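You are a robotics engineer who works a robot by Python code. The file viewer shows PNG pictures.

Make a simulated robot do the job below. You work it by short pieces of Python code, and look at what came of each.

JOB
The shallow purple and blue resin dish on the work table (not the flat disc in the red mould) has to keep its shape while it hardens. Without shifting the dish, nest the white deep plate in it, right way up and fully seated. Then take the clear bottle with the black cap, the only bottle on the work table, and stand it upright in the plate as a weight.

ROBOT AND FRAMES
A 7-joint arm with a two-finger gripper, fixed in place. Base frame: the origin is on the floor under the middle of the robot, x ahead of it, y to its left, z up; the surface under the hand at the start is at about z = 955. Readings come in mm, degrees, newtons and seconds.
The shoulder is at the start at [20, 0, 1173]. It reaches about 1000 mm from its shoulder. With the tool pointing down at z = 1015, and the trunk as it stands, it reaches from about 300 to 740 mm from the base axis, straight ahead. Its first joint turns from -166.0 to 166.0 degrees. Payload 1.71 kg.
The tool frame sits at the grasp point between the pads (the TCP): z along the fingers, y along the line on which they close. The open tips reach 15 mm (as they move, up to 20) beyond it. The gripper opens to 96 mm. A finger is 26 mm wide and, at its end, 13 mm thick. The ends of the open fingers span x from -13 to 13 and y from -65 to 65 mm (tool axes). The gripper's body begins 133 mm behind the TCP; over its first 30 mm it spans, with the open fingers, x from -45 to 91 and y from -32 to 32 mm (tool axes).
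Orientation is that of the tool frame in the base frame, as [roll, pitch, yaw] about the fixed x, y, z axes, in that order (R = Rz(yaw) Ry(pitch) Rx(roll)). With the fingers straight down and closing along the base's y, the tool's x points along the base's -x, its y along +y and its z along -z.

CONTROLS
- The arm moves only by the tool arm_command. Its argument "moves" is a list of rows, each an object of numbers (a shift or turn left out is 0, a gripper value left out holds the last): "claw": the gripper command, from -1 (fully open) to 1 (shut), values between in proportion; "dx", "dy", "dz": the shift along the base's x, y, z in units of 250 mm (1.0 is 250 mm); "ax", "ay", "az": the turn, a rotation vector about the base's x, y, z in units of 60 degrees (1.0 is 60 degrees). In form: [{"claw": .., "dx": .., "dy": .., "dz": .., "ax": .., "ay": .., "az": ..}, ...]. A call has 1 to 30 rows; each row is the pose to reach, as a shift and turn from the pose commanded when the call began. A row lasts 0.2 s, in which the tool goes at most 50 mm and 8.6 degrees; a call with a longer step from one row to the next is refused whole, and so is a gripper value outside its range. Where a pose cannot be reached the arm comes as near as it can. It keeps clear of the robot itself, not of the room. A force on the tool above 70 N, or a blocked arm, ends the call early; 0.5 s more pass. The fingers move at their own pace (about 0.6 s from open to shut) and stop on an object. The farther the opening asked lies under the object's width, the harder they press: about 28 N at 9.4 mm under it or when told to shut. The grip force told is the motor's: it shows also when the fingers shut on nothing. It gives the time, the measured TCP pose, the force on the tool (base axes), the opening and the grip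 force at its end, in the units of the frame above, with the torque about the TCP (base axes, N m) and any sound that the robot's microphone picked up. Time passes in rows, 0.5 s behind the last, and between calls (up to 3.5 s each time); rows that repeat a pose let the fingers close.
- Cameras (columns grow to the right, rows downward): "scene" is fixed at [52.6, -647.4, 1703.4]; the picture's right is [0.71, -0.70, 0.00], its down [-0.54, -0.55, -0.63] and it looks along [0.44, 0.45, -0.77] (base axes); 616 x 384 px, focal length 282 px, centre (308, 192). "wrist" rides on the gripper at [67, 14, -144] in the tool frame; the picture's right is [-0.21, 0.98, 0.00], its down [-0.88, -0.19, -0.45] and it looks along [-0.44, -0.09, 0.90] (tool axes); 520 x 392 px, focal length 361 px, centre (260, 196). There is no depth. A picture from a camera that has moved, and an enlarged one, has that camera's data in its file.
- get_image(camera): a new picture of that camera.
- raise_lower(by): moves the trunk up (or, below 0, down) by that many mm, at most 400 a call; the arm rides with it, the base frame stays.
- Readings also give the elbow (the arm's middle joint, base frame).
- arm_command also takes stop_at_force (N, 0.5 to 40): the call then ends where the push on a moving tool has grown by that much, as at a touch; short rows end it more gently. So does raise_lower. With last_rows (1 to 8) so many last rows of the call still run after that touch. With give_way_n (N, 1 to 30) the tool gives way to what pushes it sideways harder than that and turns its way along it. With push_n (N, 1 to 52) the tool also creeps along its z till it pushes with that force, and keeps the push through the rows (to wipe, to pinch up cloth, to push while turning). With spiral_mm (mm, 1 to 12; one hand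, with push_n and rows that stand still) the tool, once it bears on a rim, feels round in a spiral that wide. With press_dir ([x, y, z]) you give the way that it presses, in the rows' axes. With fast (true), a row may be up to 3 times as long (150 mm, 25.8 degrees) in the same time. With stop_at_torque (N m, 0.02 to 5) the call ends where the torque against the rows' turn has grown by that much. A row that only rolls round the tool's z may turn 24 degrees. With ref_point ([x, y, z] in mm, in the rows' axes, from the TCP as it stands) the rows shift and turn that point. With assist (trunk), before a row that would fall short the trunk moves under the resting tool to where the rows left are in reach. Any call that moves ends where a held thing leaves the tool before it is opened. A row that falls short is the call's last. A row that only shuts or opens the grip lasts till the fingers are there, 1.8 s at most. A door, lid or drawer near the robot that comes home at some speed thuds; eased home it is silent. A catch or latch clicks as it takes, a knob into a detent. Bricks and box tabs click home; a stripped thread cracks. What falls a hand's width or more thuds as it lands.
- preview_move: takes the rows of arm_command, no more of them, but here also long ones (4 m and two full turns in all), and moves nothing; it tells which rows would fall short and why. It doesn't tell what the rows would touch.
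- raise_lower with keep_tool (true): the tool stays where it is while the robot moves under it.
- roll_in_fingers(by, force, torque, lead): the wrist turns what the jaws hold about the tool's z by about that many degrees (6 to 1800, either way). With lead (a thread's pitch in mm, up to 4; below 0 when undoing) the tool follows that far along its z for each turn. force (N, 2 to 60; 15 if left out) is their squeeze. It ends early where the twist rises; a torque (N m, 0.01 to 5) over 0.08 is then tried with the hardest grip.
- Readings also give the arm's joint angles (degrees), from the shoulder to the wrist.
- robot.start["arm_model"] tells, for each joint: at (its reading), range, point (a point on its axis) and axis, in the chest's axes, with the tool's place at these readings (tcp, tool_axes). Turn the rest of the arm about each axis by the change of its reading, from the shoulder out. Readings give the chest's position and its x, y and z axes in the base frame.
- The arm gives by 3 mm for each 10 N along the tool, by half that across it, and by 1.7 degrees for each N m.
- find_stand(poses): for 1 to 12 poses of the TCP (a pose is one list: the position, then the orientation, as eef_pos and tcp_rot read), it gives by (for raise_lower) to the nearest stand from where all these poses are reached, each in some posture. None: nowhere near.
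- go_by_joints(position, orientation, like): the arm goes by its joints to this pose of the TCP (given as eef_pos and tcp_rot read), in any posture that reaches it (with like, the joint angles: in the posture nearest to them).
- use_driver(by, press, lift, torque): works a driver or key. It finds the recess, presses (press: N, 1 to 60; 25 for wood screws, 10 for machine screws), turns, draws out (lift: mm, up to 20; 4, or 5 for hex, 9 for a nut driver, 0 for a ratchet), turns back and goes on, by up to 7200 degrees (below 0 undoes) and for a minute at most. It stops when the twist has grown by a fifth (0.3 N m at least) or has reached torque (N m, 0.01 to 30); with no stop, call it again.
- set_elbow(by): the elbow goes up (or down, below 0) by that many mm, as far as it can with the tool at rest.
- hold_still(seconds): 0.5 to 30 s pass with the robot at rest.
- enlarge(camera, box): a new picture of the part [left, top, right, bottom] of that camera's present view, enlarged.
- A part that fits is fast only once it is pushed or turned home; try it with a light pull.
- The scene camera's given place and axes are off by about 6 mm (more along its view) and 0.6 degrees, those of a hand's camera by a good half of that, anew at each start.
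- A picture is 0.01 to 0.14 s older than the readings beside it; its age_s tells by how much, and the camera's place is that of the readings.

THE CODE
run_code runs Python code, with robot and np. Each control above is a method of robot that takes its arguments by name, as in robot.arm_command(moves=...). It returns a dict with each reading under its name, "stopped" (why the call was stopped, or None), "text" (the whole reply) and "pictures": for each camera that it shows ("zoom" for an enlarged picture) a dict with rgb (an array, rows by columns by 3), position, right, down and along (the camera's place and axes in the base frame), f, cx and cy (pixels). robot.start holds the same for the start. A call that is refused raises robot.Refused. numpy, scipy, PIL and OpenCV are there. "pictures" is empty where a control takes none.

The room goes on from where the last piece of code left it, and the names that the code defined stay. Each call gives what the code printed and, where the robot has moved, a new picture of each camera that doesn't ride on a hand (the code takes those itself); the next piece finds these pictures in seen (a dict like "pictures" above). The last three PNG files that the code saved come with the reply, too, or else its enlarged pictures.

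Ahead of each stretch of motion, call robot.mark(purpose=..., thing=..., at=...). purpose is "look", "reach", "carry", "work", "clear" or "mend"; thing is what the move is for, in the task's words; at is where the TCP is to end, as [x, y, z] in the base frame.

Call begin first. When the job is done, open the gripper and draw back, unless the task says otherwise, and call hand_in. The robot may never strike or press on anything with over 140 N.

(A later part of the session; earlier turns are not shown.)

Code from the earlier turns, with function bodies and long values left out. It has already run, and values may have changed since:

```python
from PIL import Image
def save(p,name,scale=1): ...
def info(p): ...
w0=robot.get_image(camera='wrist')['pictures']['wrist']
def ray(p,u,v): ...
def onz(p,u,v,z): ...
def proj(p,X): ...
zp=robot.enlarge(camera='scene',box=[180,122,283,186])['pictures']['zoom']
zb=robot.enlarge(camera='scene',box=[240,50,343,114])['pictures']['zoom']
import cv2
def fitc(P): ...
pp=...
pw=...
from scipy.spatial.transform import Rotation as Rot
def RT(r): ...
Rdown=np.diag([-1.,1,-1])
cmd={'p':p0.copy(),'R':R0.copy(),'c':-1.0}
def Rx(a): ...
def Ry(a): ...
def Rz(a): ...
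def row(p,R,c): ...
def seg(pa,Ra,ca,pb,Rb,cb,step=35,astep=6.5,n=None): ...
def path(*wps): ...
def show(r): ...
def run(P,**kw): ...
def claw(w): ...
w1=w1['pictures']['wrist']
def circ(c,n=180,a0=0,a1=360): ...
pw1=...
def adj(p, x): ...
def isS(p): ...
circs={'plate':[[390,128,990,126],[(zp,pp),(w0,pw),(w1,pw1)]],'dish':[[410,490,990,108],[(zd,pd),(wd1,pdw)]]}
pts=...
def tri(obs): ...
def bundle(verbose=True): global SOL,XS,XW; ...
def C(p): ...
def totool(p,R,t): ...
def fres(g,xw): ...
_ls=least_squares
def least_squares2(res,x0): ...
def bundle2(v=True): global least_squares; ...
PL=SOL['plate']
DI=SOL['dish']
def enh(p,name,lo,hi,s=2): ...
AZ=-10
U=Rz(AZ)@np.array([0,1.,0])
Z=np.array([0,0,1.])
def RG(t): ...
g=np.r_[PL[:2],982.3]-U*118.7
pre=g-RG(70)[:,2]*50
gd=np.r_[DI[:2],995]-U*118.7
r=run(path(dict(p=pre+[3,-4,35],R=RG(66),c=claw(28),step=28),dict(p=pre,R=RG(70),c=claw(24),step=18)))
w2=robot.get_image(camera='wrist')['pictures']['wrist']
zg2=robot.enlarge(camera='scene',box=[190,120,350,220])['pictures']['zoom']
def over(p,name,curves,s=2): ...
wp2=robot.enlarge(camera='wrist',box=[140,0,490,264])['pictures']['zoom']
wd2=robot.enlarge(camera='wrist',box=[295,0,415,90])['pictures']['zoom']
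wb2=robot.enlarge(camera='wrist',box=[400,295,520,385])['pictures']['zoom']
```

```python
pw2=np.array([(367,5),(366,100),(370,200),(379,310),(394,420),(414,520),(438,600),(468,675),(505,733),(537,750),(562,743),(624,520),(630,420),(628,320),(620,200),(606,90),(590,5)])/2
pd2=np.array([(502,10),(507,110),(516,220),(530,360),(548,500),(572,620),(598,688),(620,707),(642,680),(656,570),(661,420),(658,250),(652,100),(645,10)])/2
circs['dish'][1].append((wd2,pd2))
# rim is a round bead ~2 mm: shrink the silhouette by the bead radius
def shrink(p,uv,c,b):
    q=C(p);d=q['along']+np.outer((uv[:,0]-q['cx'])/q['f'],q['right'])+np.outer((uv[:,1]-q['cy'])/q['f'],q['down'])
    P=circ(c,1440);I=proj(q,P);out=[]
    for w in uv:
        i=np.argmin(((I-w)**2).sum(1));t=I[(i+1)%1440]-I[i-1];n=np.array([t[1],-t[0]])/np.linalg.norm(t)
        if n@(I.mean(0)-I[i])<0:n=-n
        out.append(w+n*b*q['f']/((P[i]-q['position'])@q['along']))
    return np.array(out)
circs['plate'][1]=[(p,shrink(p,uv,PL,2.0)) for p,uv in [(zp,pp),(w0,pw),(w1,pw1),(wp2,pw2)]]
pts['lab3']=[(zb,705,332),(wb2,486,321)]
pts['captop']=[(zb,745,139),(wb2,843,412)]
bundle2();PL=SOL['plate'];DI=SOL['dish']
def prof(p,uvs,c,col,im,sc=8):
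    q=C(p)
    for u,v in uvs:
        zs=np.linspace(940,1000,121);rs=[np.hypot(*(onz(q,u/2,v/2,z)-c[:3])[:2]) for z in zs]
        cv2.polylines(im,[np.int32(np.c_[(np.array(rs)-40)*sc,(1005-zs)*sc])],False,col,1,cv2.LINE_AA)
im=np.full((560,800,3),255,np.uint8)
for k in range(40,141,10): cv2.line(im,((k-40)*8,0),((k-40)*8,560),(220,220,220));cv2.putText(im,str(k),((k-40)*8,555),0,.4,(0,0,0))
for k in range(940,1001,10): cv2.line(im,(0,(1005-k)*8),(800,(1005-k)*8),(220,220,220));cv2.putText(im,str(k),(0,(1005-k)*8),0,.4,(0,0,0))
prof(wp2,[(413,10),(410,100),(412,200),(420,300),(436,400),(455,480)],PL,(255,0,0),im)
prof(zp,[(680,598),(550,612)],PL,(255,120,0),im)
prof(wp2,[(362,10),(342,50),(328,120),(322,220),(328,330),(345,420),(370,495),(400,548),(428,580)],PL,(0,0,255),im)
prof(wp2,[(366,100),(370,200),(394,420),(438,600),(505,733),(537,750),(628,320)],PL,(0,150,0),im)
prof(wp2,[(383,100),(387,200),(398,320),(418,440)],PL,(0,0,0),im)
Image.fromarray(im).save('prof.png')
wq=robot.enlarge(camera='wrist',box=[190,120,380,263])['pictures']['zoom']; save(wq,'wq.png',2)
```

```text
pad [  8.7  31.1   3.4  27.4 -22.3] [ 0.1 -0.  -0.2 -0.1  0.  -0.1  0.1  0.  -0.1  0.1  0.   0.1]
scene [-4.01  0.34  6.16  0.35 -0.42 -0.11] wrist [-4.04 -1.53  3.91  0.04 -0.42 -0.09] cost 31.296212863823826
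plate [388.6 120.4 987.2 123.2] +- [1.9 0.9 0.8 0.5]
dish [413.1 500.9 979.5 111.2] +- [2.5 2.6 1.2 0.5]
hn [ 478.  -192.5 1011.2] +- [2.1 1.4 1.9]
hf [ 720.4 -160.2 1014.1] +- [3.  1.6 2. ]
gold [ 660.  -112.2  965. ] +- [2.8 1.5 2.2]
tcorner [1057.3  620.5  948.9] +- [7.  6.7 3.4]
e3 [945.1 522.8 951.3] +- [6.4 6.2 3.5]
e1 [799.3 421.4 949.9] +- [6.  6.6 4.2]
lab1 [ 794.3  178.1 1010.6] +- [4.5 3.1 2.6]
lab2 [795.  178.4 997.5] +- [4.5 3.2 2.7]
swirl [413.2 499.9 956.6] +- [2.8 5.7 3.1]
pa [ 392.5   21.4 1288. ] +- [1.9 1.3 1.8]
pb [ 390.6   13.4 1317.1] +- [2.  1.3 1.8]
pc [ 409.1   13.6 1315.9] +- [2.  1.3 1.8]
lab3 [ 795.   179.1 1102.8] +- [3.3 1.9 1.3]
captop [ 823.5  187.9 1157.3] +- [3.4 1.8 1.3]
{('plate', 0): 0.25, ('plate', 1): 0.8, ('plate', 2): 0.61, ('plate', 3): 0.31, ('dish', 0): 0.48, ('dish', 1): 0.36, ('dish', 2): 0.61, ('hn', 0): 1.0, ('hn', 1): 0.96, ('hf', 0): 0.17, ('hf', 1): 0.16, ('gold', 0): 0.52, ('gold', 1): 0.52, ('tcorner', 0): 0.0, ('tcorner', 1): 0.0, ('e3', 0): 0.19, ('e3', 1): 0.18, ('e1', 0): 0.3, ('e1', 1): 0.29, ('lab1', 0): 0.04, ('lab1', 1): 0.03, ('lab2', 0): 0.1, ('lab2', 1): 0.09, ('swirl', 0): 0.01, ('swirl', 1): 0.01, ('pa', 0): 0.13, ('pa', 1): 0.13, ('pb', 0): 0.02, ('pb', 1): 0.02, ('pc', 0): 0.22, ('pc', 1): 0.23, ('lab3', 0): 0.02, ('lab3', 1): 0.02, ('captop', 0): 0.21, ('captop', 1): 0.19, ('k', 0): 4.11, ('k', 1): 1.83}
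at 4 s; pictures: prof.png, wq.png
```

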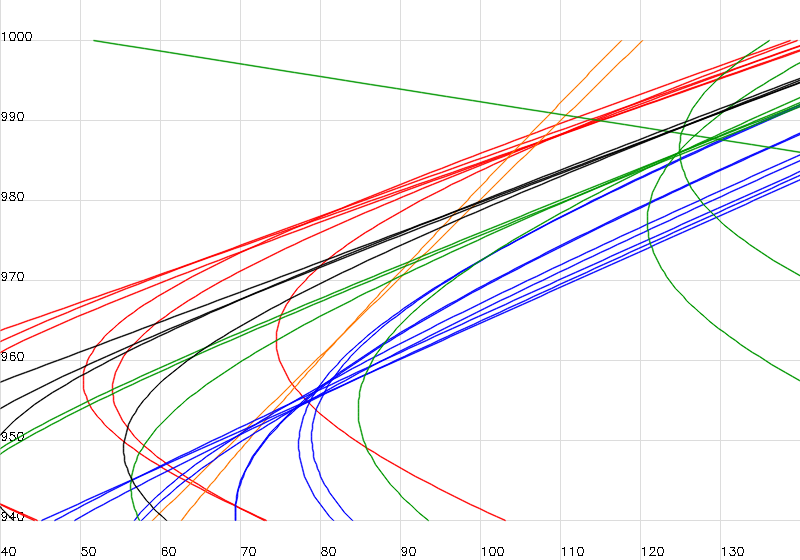

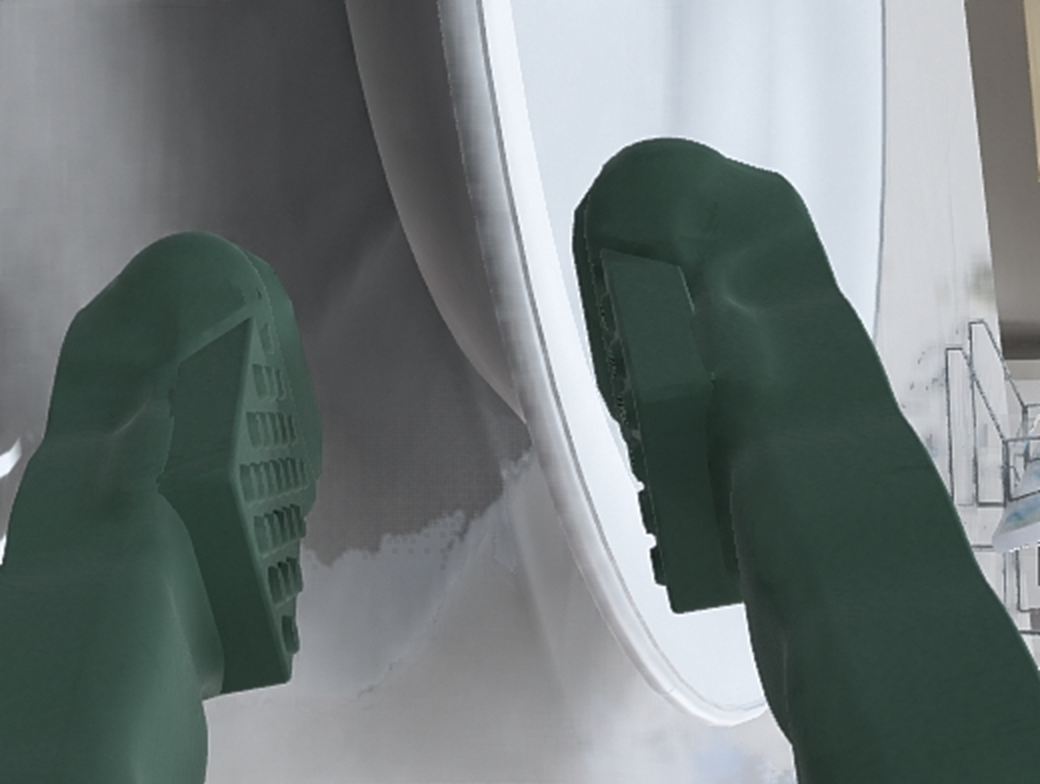

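```python
off=np.array(r['eef_pos'])-cmd['p'];print(off)
g=np.r_[PL[:2],986.0]-U*117.5
robot.mark(purpose='reach',thing='white deep plate',at=g.round(0).tolist())
r=run(path(dict(p=g-off-RG(78)[:,2]*24,R=RG(76),step=14),dict(p=g-off,R=RG(78),step=8)))
w3=robot.get_image(camera='wrist')['pictures']['wrist']; over(w3,'w3.png',[(circ(PL),(255,0,0))]); r3=r
wq3=robot.enlarge(camera='wrist',box=[190,120,380,263])['pictures']['zoom']; save(wq3,'wq3.png',2)
zg3=robot.enlarge(camera='scene',box=[190,135,293,199])['pictures']['zoom']; save(zg3,'zg3.png',2)
```

```text
[-1.46968967 -0.54122536 -1.20100717]
{'stopped': None, 'time': 5.7, 'eef_pos': [367.7, 4.9, 986.4], 'tcp_rot': [102.2, -0.1, 169.8], 'contact_force': [0.1, -0.7, 0.2], 'moment': [-0.02, -0.01, 0.0], 'gripper_width': 23.3, 'grip_force': 0.0, 'joint angles': [40.5, 53.0, 0.3, 128.3, 60.3, 77.1, -91.8], 'elbow': [284.9, -225.4, 1380.2], "joints allow a turn about the tool's z of": [270.0, -190.0], 'trunk travel left (down, up)': [-253.0, 133.0], 'chest position': [20.7, -0.6, 1172.6]}
at 6 s; pictures: scene, w3.png, wq3.png, zg3.png
```

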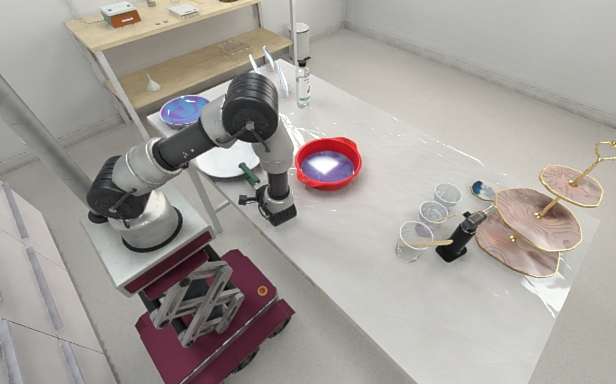

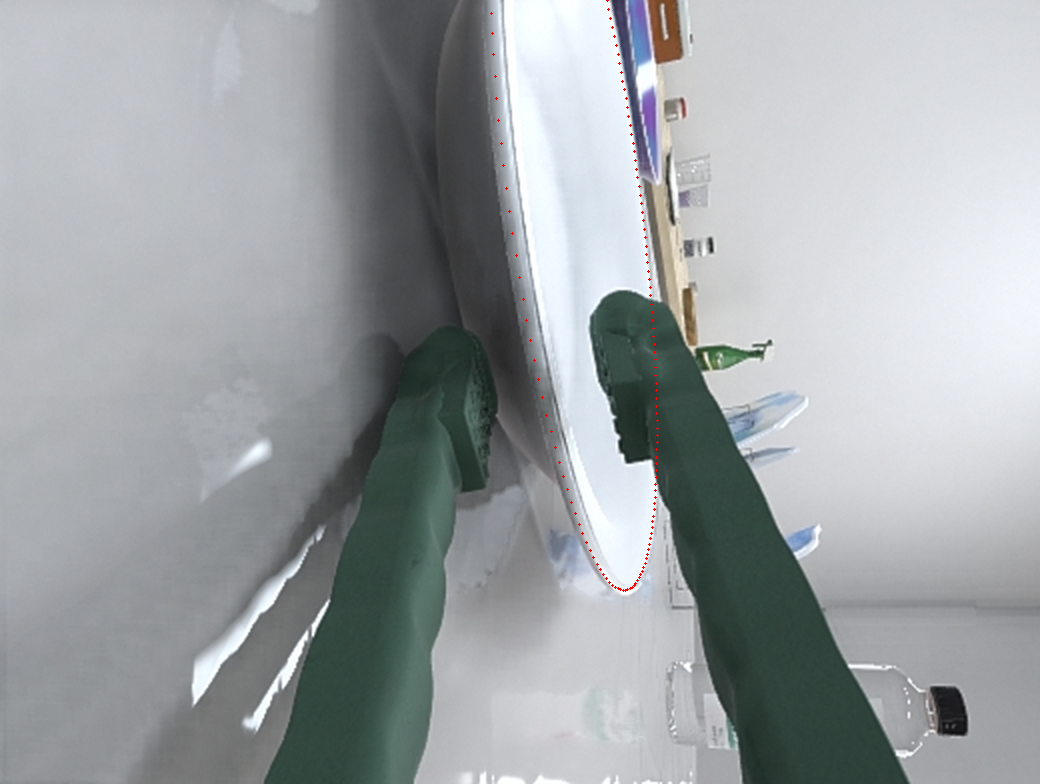

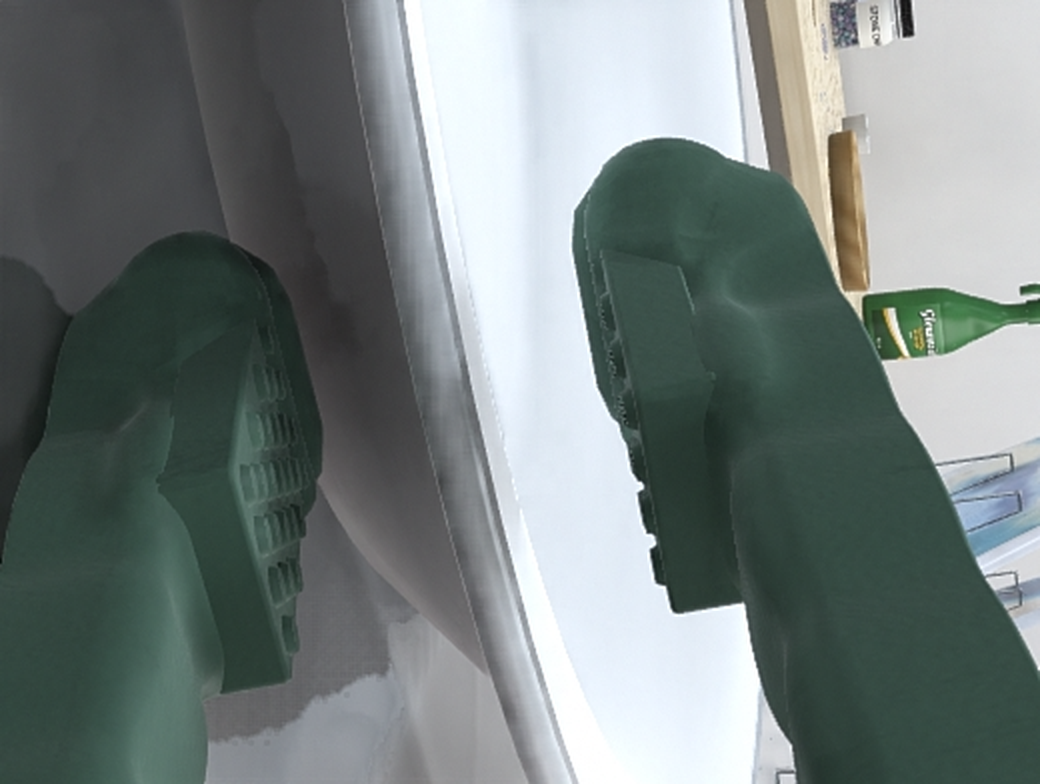

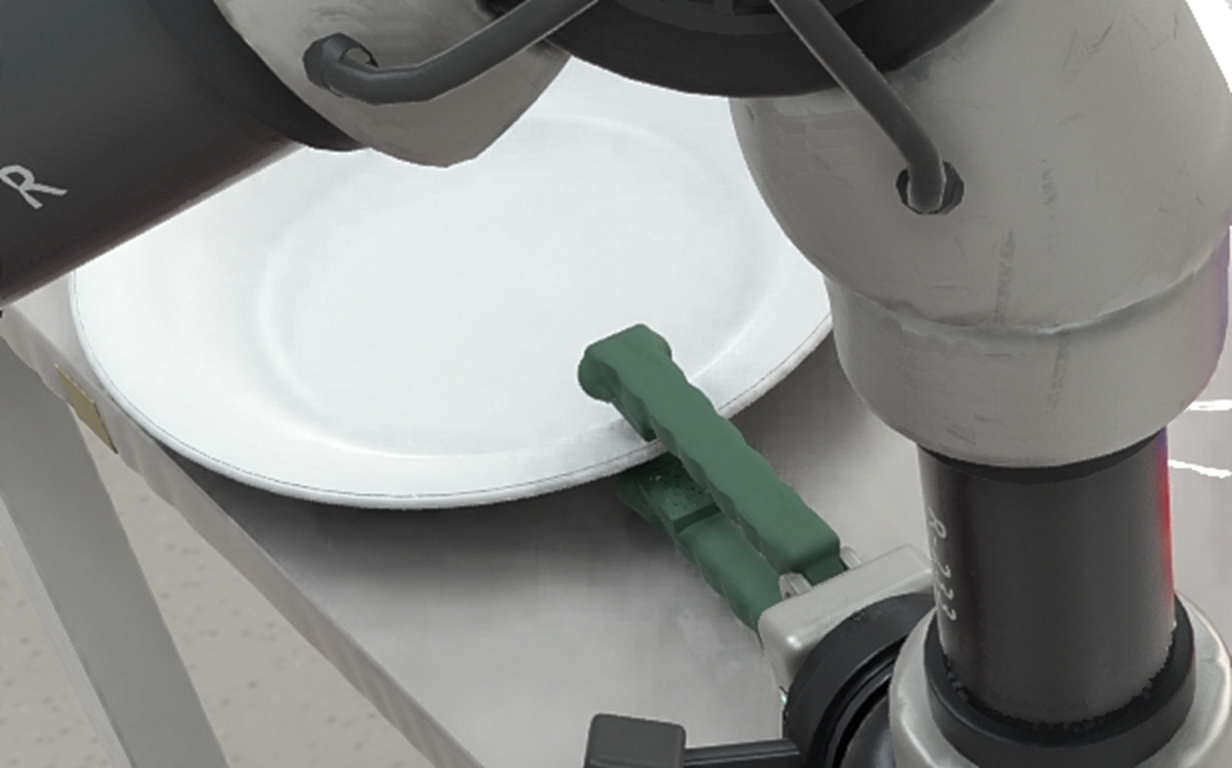

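```python
def grid():
    im=np.full((560,800,3),255,np.uint8)
    for k in range(40,141,10): cv2.line(im,((k-40)*8,0),((k-40)*8,560),(220,220,220));cv2.putText(im,str(k),((k-40)*8,555),0,.4,(0,0,0))
    for k in range(940,1001,10): cv2.line(im,(0,(1005-k)*8),(800,(1005-k)*8),(220,220,220));cv2.putText(im,str(k),(0,(1005-k)*8),0,.4,(0,0,0))
    return im
im=grid()
prof(wq3,[(182,10),(200,130),(226,240),(325,500),(360,553),(420,612),(480,670)],PL,(0,0,255),im)
prof(w3,[(458,5),(442,60),(436,130),(442,220)],PL,(0,150,255),im)
prof(wq3,[(346,10),(375,200),(420,420),(485,665),(520,775)],PL,(0,150,0),im)
prof(wq3,[(425,10),(450,200),(497,420),(525,560),(560,680),(600,760)],PL,(255,0,0),im)
prof(w3,[(612,528),(625,595),(652,270)],PL,(255,0,0),im)
prof(zg3,[(420,457),(520,450)],PL,(255,120,0),im)
R3,p3=RT(r3)
for name,obs in {'tipA':[(zg3,587,349),(wq3,778,172)],'padback':[(zg3,676,523),(wq3,233,470)],'padback2':[(zg3,716,505),(wq3,290,680)]}.items():
    X=tri([(C(p),u,v) for p,u,v in obs]);print(name,R3.T@(X-p3),np.hypot(*(X-PL[:3])[:2]),X[2])
Image.fromarray(im).save('prof.png')
wb3=robot.enlarge(camera='wrist',box=[325,264,495,392])['pictures']['zoom']
BC=SOL['captop']
over(wb3,'wb3.png',[(circ([BC[0],BC[1],950,29],40),(255,0,0)),(circ([BC[0],BC[1],1110,29],40),(255,0,0)),(circ([BC[0],BC[1],BC[2],16],40),(255,0,0))])
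```

```text
tipA [ 7.56307829 29.15616438 11.81188774] 99.91447784619935 1012.4147141597036
padback [  7.35012117 -13.92712477 -23.31719437] 143.258127386995 977.727749845385
padback2 [ -5.67506738 -12.34985326 -27.4722423 ] 146.8950700211712 980.1247278279774
at 6 s; pictures: prof.png, wb3.png
```

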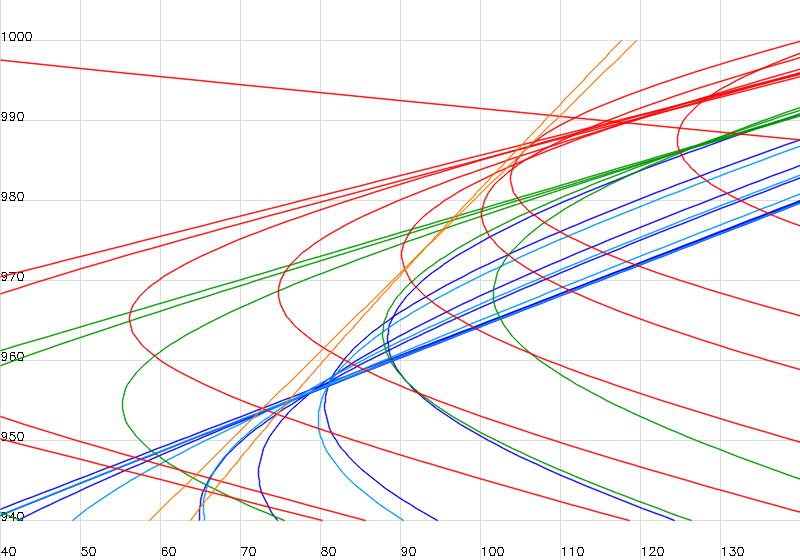

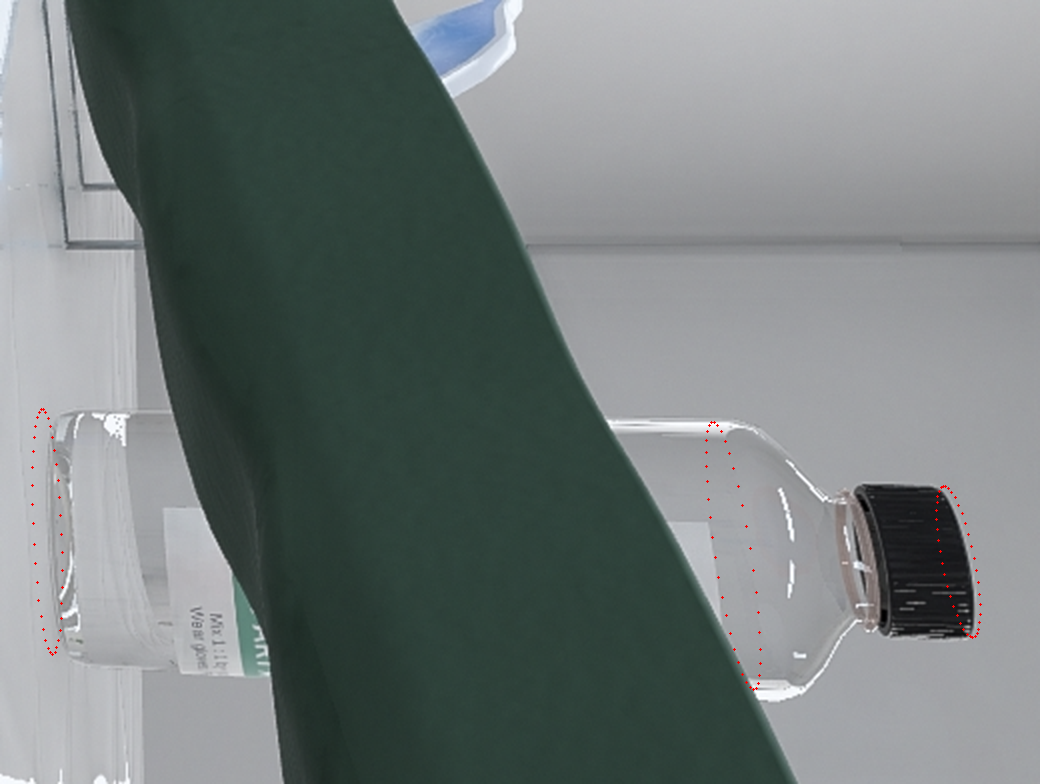

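```python
r=run(path(dict(c=1.0,n=1)))
w4=robot.get_image(camera='wrist')['pictures']['wrist']; over(w4,'w4.png',[(circ(PL),(255,0,0))]); r4=r
wq4=robot.enlarge(camera='wrist',box=[190,120,380,263])['pictures']['zoom']; save(wq4,'wq4.png',2)
zg4=robot.enlarge(camera='scene',box=[190,135,293,199])['pictures']['zoom']; over(zg4,'zg4.png',[(circ(PL),(255,0,0))])
```

```text
{'stopped': None, 'time': 7.1, 'eef_pos': [367.8, 4.8, 986.4], 'tcp_rot': [102.3, 0.0, 169.8], 'contact_force': [-0.6, 0.3, 0.5], 'mean force': [-0.06, -0.2, -0.15], 'moment': [-0.12, 0.03, -0.04], 'gripper_width': 3.6, 'grip_force': 25.1, 'joint angles': [40.4, 52.9, 0.3, 128.5, 60.4, 76.9, -92.0], 'elbow': [281.1, -223.1, 1385.4], "joints allow a turn about the tool's z of": [270.0, -190.0], 'trunk travel left (down, up)': [-253.0, 133.0], 'chest position': [20.7, -0.6, 1172.6]}
at 7 s; pictures: scene, w4.png, wq4.png, zg4.png
```

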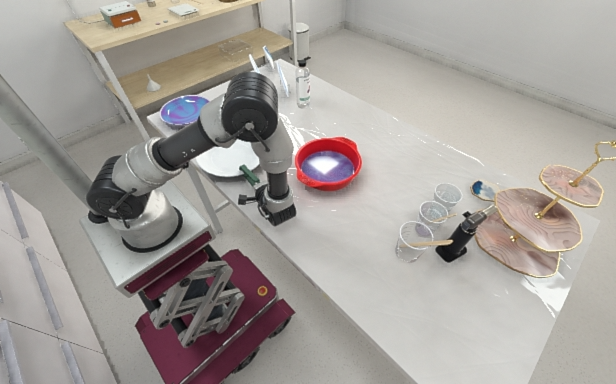

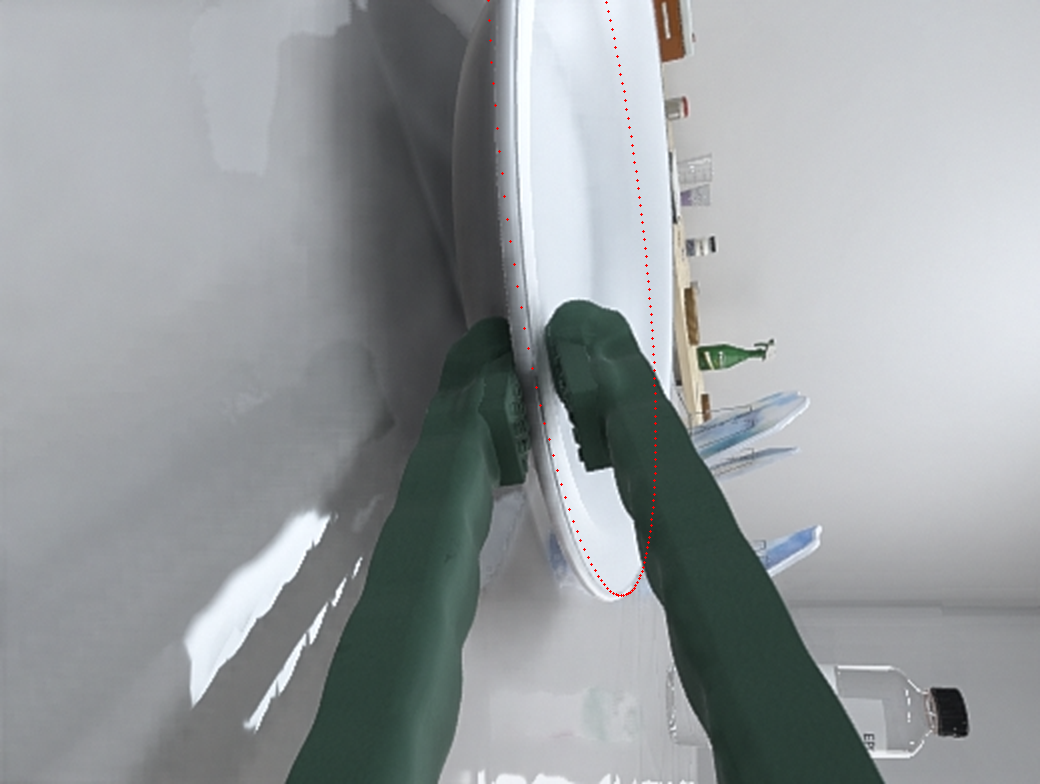

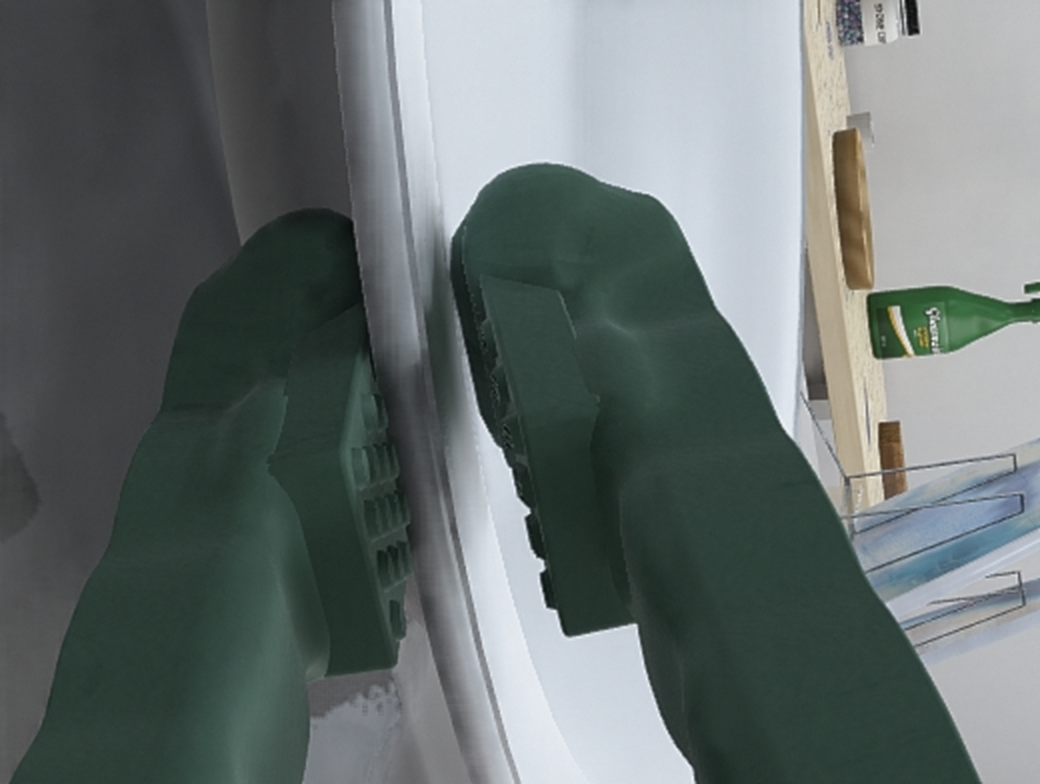

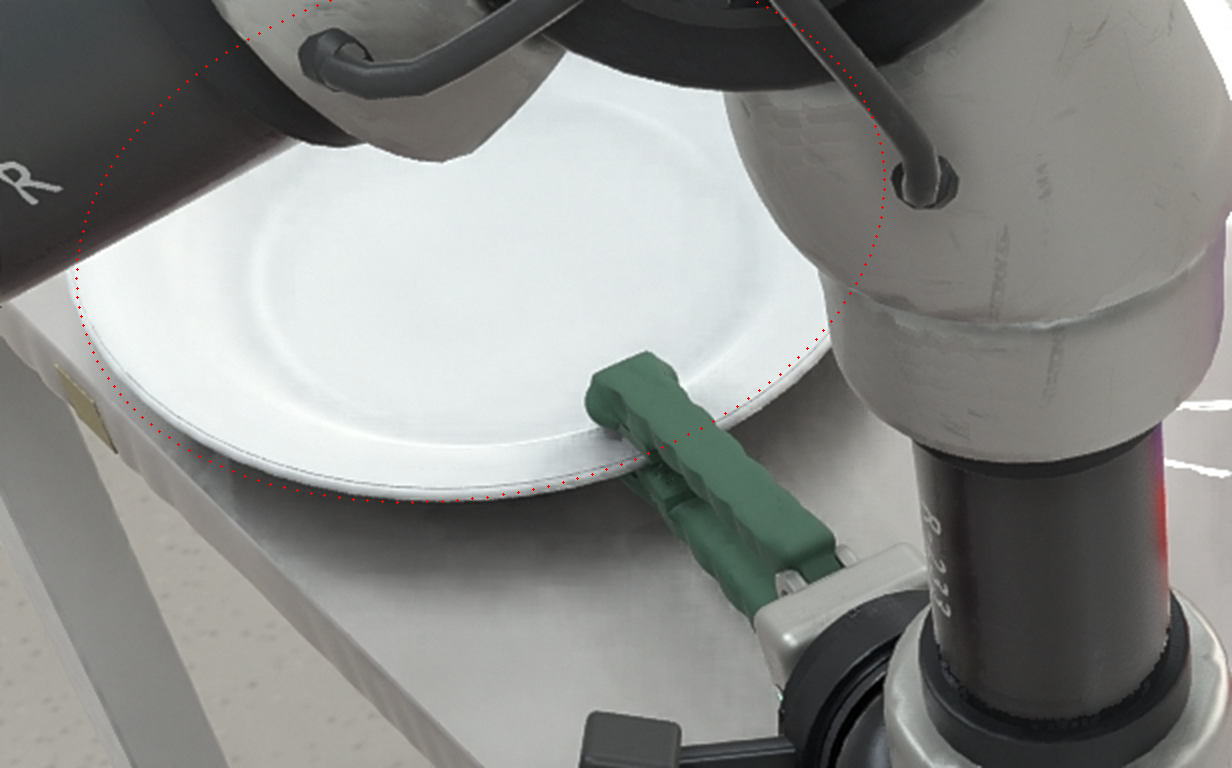

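```python
gd=np.r_[DI[:2],1003]-U*117.5
robot.mark(purpose='carry',thing='white deep plate',at=gd.round(0).tolist())
b=cmd['p'].copy()
r=run(path(dict(p=b+[0,0,24],step=12),dict(p=b+[2,25,65],R=RG(76),step=24)))
w5=robot.get_image(camera='wrist')['pictures']['wrist']; save(w5,'w5.png',2); r5=r
zg5=robot.enlarge(camera='scene',box=[160,95,288,175])['pictures']['zoom']; save(zg5,'zg5.png',2)
```

```text
{'stopped': None, 'time': 8.5, 'eef_pos': [371.5, 30.4, 1053.1], 'tcp_rot': [104.0, 0.0, 170.1], 'contact_force': [-0.3, 0.8, -0.9], 'moment': [-0.14, 0.03, -0.01], 'gripper_width': 3.6, 'grip_force': 25.1, 'joint angles': [37.5, 40.8, 0.9, 134.1, 62.2, 78.0, -86.0], 'elbow': [252.4, -178.4, 1453.6], "joints allow a turn about the tool's z of": [270.0, -210.0], 'trunk travel left (down, up)': [-253.0, 133.0], 'chest position': [20.7, -0.5, 1172.8]}
at 9 s; pictures: scene, w5.png, zg5.png
```

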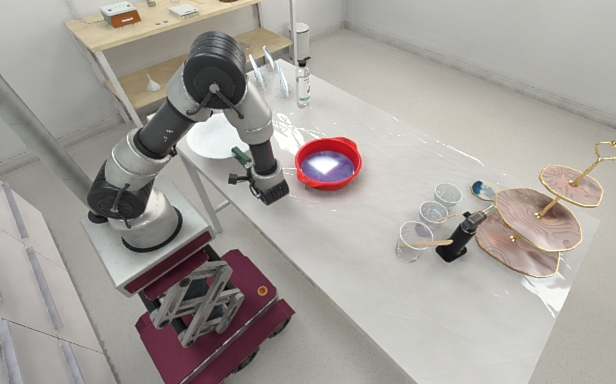

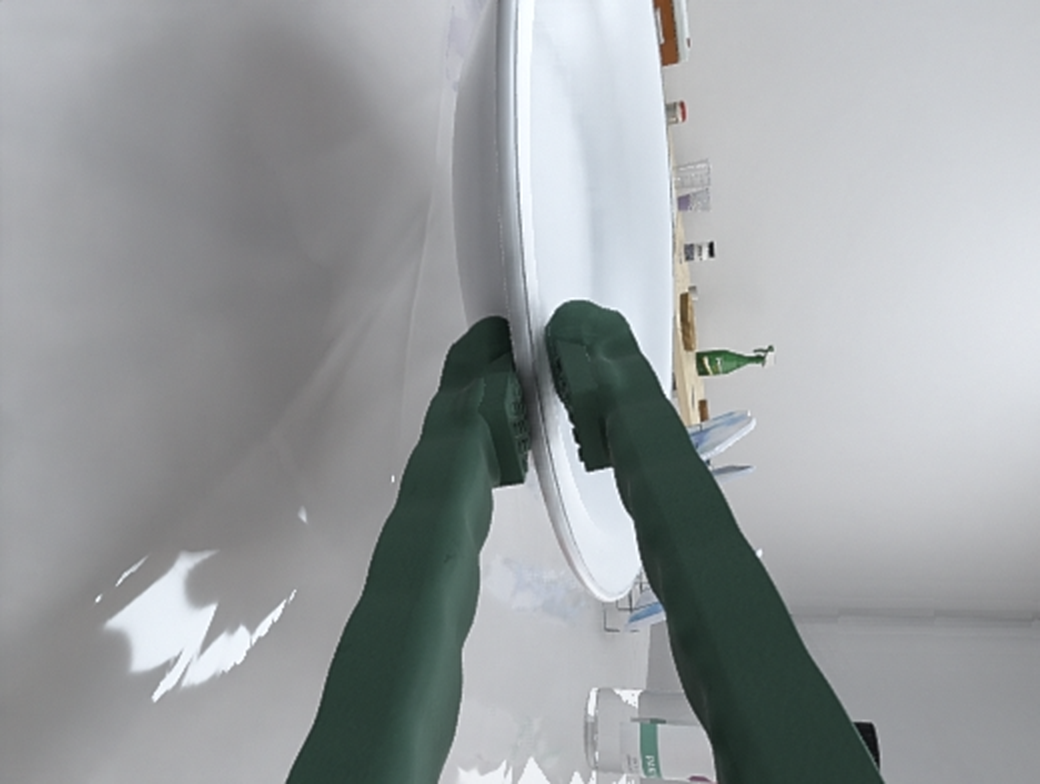

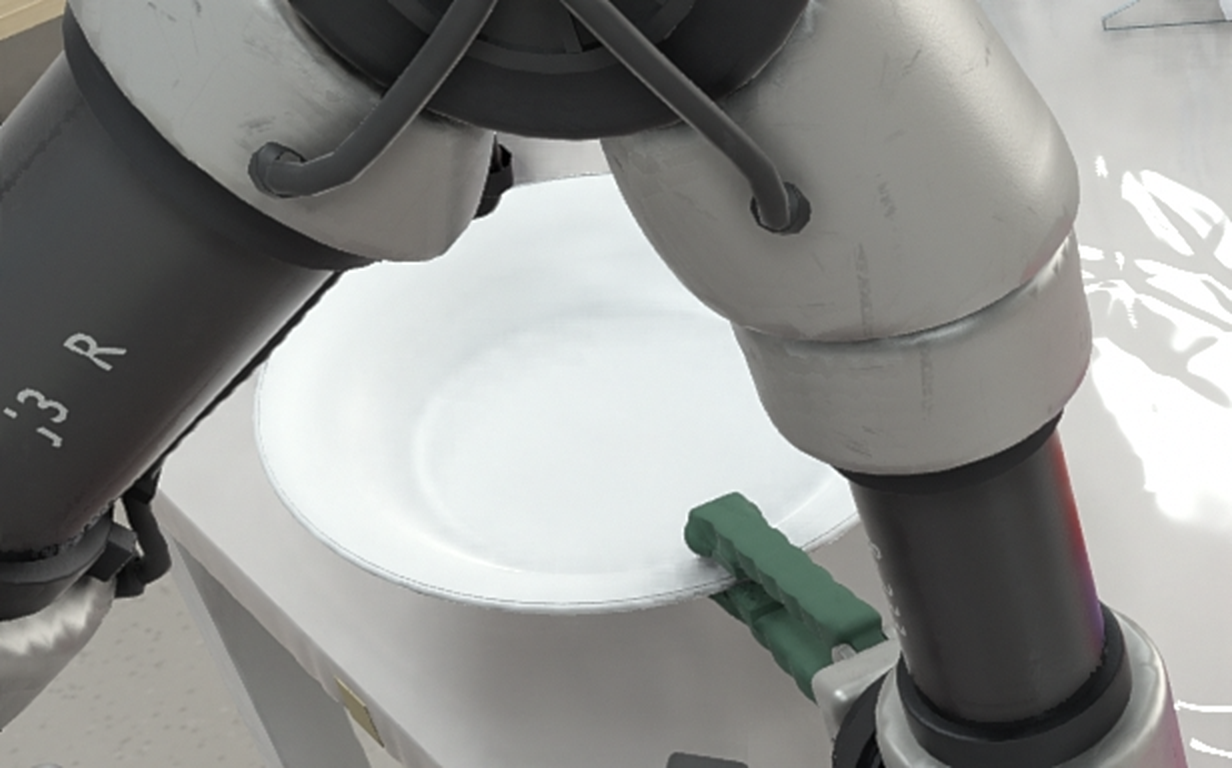

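```python
def rim3(c,Rm,r,n=1440):
    a=np.linspace(0,2*np.pi,n,endpoint=False);return c+(Rm@np.stack([r*np.cos(a),r*np.sin(a),0*a])).T
def silres(p,uv,c,Rm,r,b):
    q=C(p);P=rim3(c,Rm,r);I=proj(q,P);m=I.mean(0);out=[]
    for w in uv:
        i=np.argmin(((I-w)**2).sum(1));t=I[(i+1)%1440]-I[i-1];n=np.array([t[1],-t[0]])/np.linalg.norm(t)
        if n@(m-I[i])>0:n=-n
        out.append((w-I[i])@n*((P[i]-q['position'])@q['along'])/q['f']-b)
    return np.array(out)
def fitplate(obs,c0,r=None,b=2.0):
    r=r or PL[3]
    f=lambda x:np.concatenate([silres(p,np.array(uv)/2,x[:3],Rot.from_rotvec([x[3],x[4],0],degrees=True).as_matrix(),r,b) for p,uv in obs])
    s=_ls(f,np.r_[c0,0.1,0.1],diff_step=None);print('fit',np.round(s.x,2),'rms',np.sqrt((s.fun**2).mean()).round(2))
    return s.x[:3],Rot.from_rotvec([s.x[3],s.x[4],0],degrees=True).as_matrix()
o5w=[(498,5),(496,100),(499,200),(508,300),(535,470),(556,540),(580,581),(608,601),(630,588),(670,370),(673,280),(670,170),(662,70),(654,5)]
o5s=[(258,375),(255,420),(268,478),(310,533),(380,578),(470,607),(560,615),(650,609),(810,552),(850,529),(520,185),(560,178),(605,174)]
R5,p5=RT(r5)
fitplate([(w5,o5w)],p5+U*117+Z*5);fitplate([(zg5,o5s)],p5+U*117+Z*5)
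c5,M5=fitplate([(w5,o5w),(zg5,o5s)],p5+U*117+Z*5)
ct=R5.T@(c5-p5);nt=R5.T@M5[:,2];print(ct,nt,np.degrees(np.arcsin(nt)))
over(w5,'w5.png',[(rim3(c5,M5,PL[3],180),(255,0,0))]);over(zg5,'zg5.png',[(rim3(c5,M5,PL[3],180),(255,0,0))])
```

```text
fit [ 388.17  144.82 1057.28    2.7     2.86] rms 0.22
fit [ 395.43  157.86 1046.02    3.86    2.49] rms 0.28
fit [ 391.3   145.5  1056.52    2.84    2.68] rms 0.65
[  0.28897355  31.57541239 112.49404883] [-0.05459152  0.95819267 -0.28086754] [ -3.1294192   73.37396716 -16.31198875]
at 9 s; pictures: w5.png, zg5.png
```

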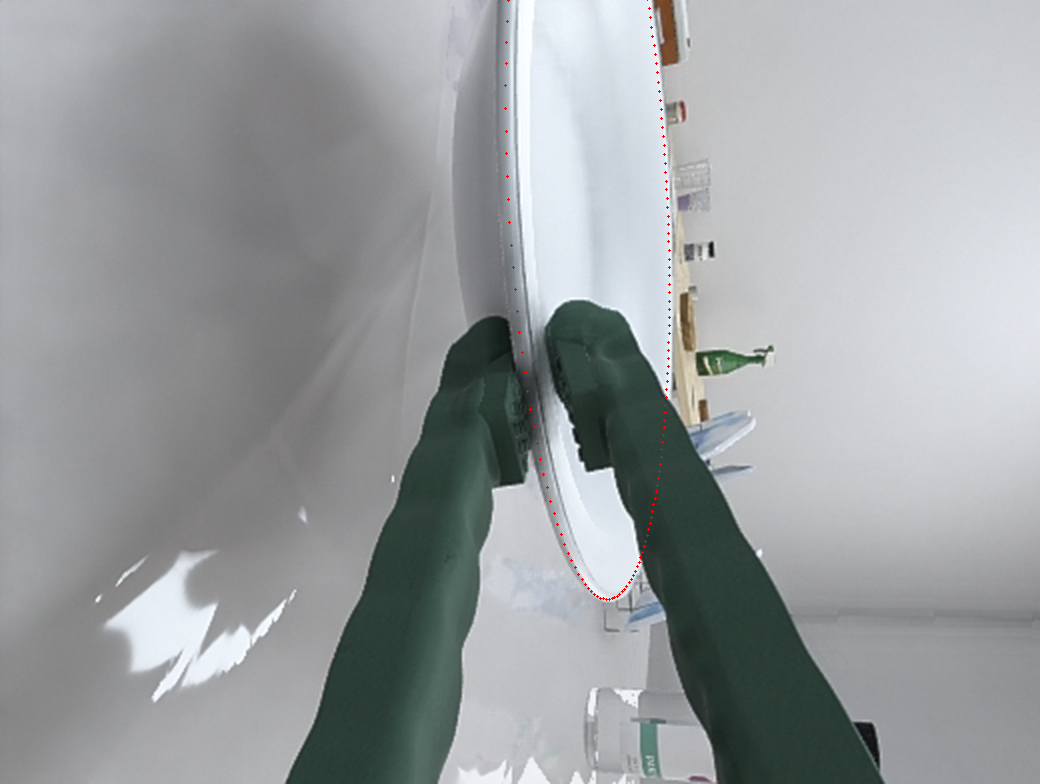

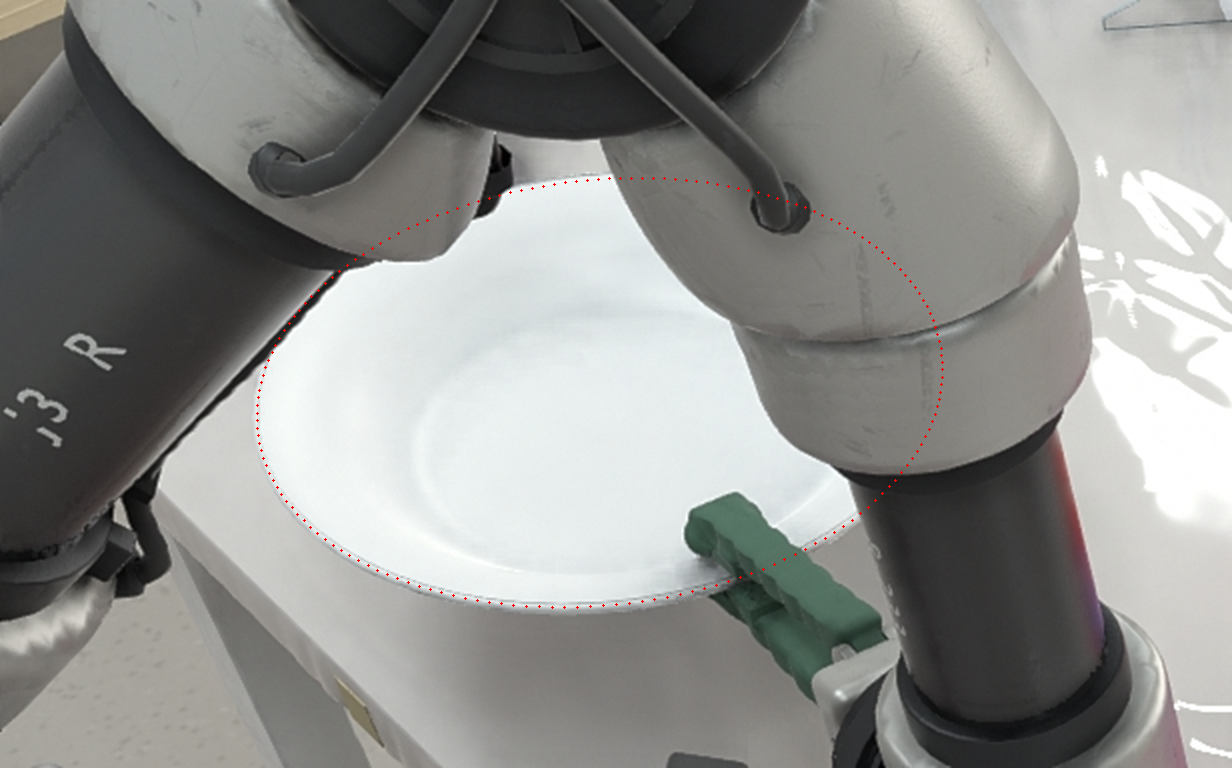

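```python
AZ2=8;U2=Rz(AZ2)@np.array([0,1.,0]);V2=np.cross(U2,Z)
def align(a,b):
    v=np.cross(a,b);s=np.linalg.norm(v);return Rot.from_rotvec(v/s*np.arctan2(s,a@b)).as_matrix()
def placepose(tilt,cxy,floor=957.):
    n=Z*np.cos(np.radians(tilt))+U2*np.sin(np.radians(tilt))
    Rb=Rz(AZ2)@Rx(73.7-tilt)@Rdown;Rt=align(Rb@nt,n)@Rb
    c=np.r_[cxy,floor+76*np.sin(np.radians(tilt))]+33*n
    return c-Rt@ct,Rt
pf,Rf=placepose(6,DI[:2]);print(pf,Rot.from_matrix(Rf).as_euler('xyz',degrees=True))
def smooth(ctrl,Rb,cb,n,t0=0,t1=1,c0=0,c1=1):
    from math import comb
    Pc=np.array([cmd['p']]+[np.asarray(c,float) for c in ctrl]);k=len(Pc)-1
    tt=np.linspace(0,1,400);B=sum(np.outer(comb(k,i)*tt**i*(1-tt)**(k-i),Pc[i]) for i in range(k+1))
    Ls=np.r_[0,np.cumsum(np.linalg.norm(np.diff(B,axis=0),axis=1))]
    v=np.minimum(1,np.minimum(np.arange(1,n+1),np.arange(n,0,-1))/2.6);s=np.cumsum(v)/v.sum()
    rv=Rot.from_matrix(Rb@cmd['R'].T).as_rotvec()
    return [(np.array([np.interp(t*Ls[-1],Ls,B[:,j]) for j in range(3)]),Rot.from_rotvec(rv*np.clip((t-t0)/(t1-t0),0,1)).as_matrix()@cmd['R'],cmd['c']+(cb-cmd['c'])*np.clip((t-c0)/(c1-c0),0,1)) for t in s]
P=smooth([cmd['p']+[25,150,20],pf+[0,-40,60],pf+[0,0,36]],Rf,1.0,13)
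print(np.round([x[0] for x in P]))
print(robot.preview_move(moves=[row(*x) for x in P]+[row(pf,Rf,1),row(pf-U2*40-Z*18,Rf,1)])['text'])
```

```text
[ 428.96495314  389.37787916 1011.32477589] [ 112.34592645    3.11215325 -171.67155852]
[[ 374.   42. 1054.]
 [ 378.   67. 1057.]
 [ 383.   99. 1060.]
 [ 389.  130. 1062.]
 [ 394.  162. 1064.]
 [ 400.  194. 1066.]
 [ 405.  226. 1066.]
 [ 411.  258. 1066.]
 [ 416.  290. 1065.]
 [ 421.  322. 1063.]
 [ 426.  354. 1058.]
 [ 428.  378. 1052.]
 [ 429.  389. 1047.]]
every row is in reach
at 9 s; pictures: scene
```

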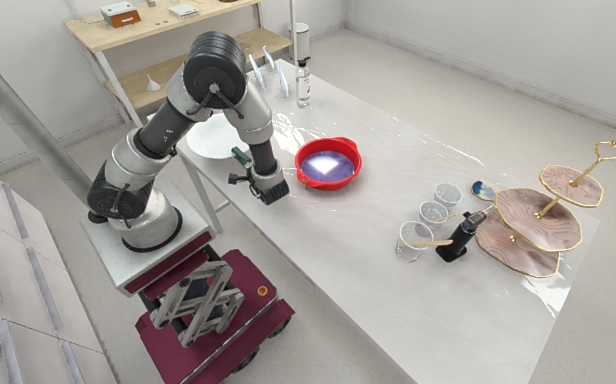

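```python
robot.mark(purpose='carry',thing='white deep plate',at=pf.round(0).tolist())
r=run(P);r6=r;R6,p6=RT(r)
def heldrim(r):
    R,p=RT(r);return rim3(p+R@ct,align(Z,R@nt),PL[3],180)
w6=robot.get_image(camera='wrist')['pictures']['wrist']; over(w6,'w6.png',[(heldrim(r),(255,0,0)),(circ(DI),(0,255,0))])
zg6=robot.enlarge(camera='scene',box=[138,72,241,136])['pictures']['zoom']; over(zg6,'zg6.png',[(heldrim(r),(255,0,0)),(circ(DI),(0,255,0))])
```

```text
{'stopped': None, 'time': 11.5, 'eef_pos': [430.2, 389.3, 1048.2], 'tcp_rot': [112.2, 3.1, -172.1], 'contact_force': [-0.7, -0.2, -1.7], 'moment': [-0.12, -0.04, -0.02], 'gripper_width': 3.6, 'grip_force': 25.7, 'joint angles': [-3.2, 42.5, 21.4, 119.0, 89.0, 51.2, -72.6], 'elbow': [315.0, 34.5, 1448.7], "joints allow a turn about the tool's z of": [240.0, -100.0], 'trunk travel left (down, up)': [-253.0, 133.0], 'chest position': [20.9, -0.4, 1172.3]}
at 12 s; pictures: scene, w6.png, zg6.png
```

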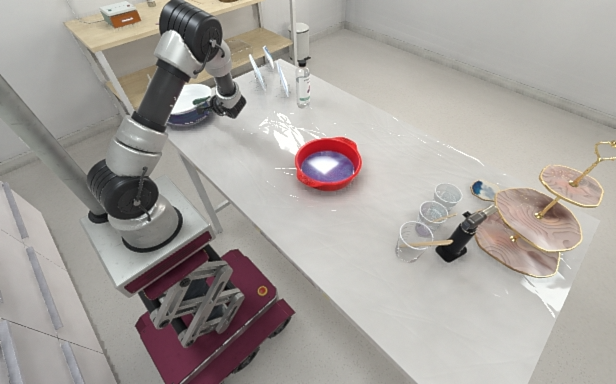

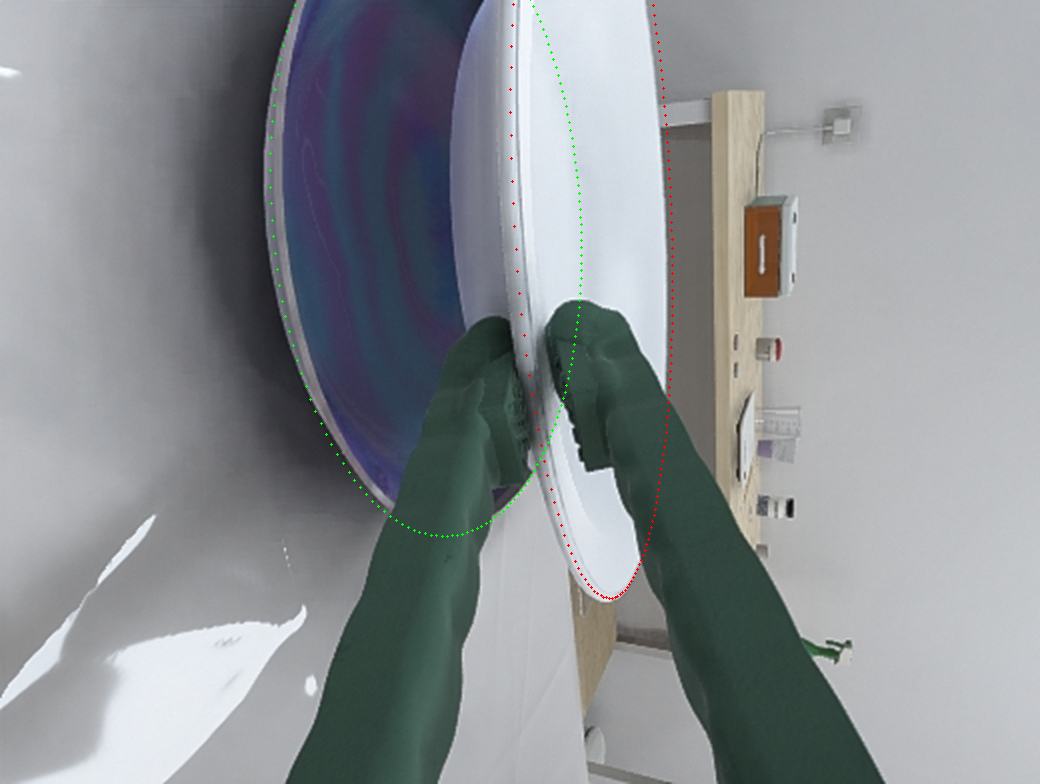

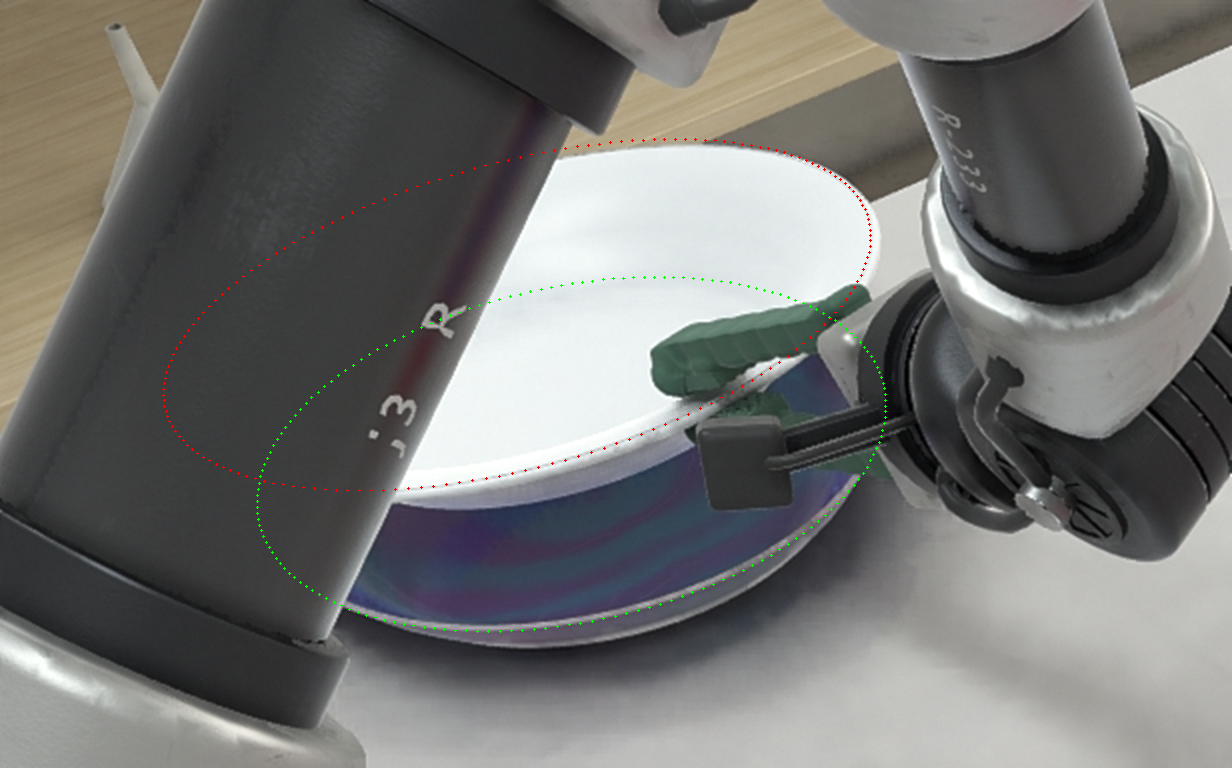

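```python
wq6=robot.enlarge(camera='wrist',box=[60,0,470,309])['pictures']['zoom']; save(wq6,'wq6.png',2)
save(zg6,'zg6.png',2)
wq6b=robot.enlarge(camera='wrist',box=[110,140,290,276])['pictures']['zoom']; over(wq6b,'wq6b.png',[(circ(DI),(0,255,0))])
```

```text
at 12 s; pictures: wq6.png, zg6.png, wq6b.png
```

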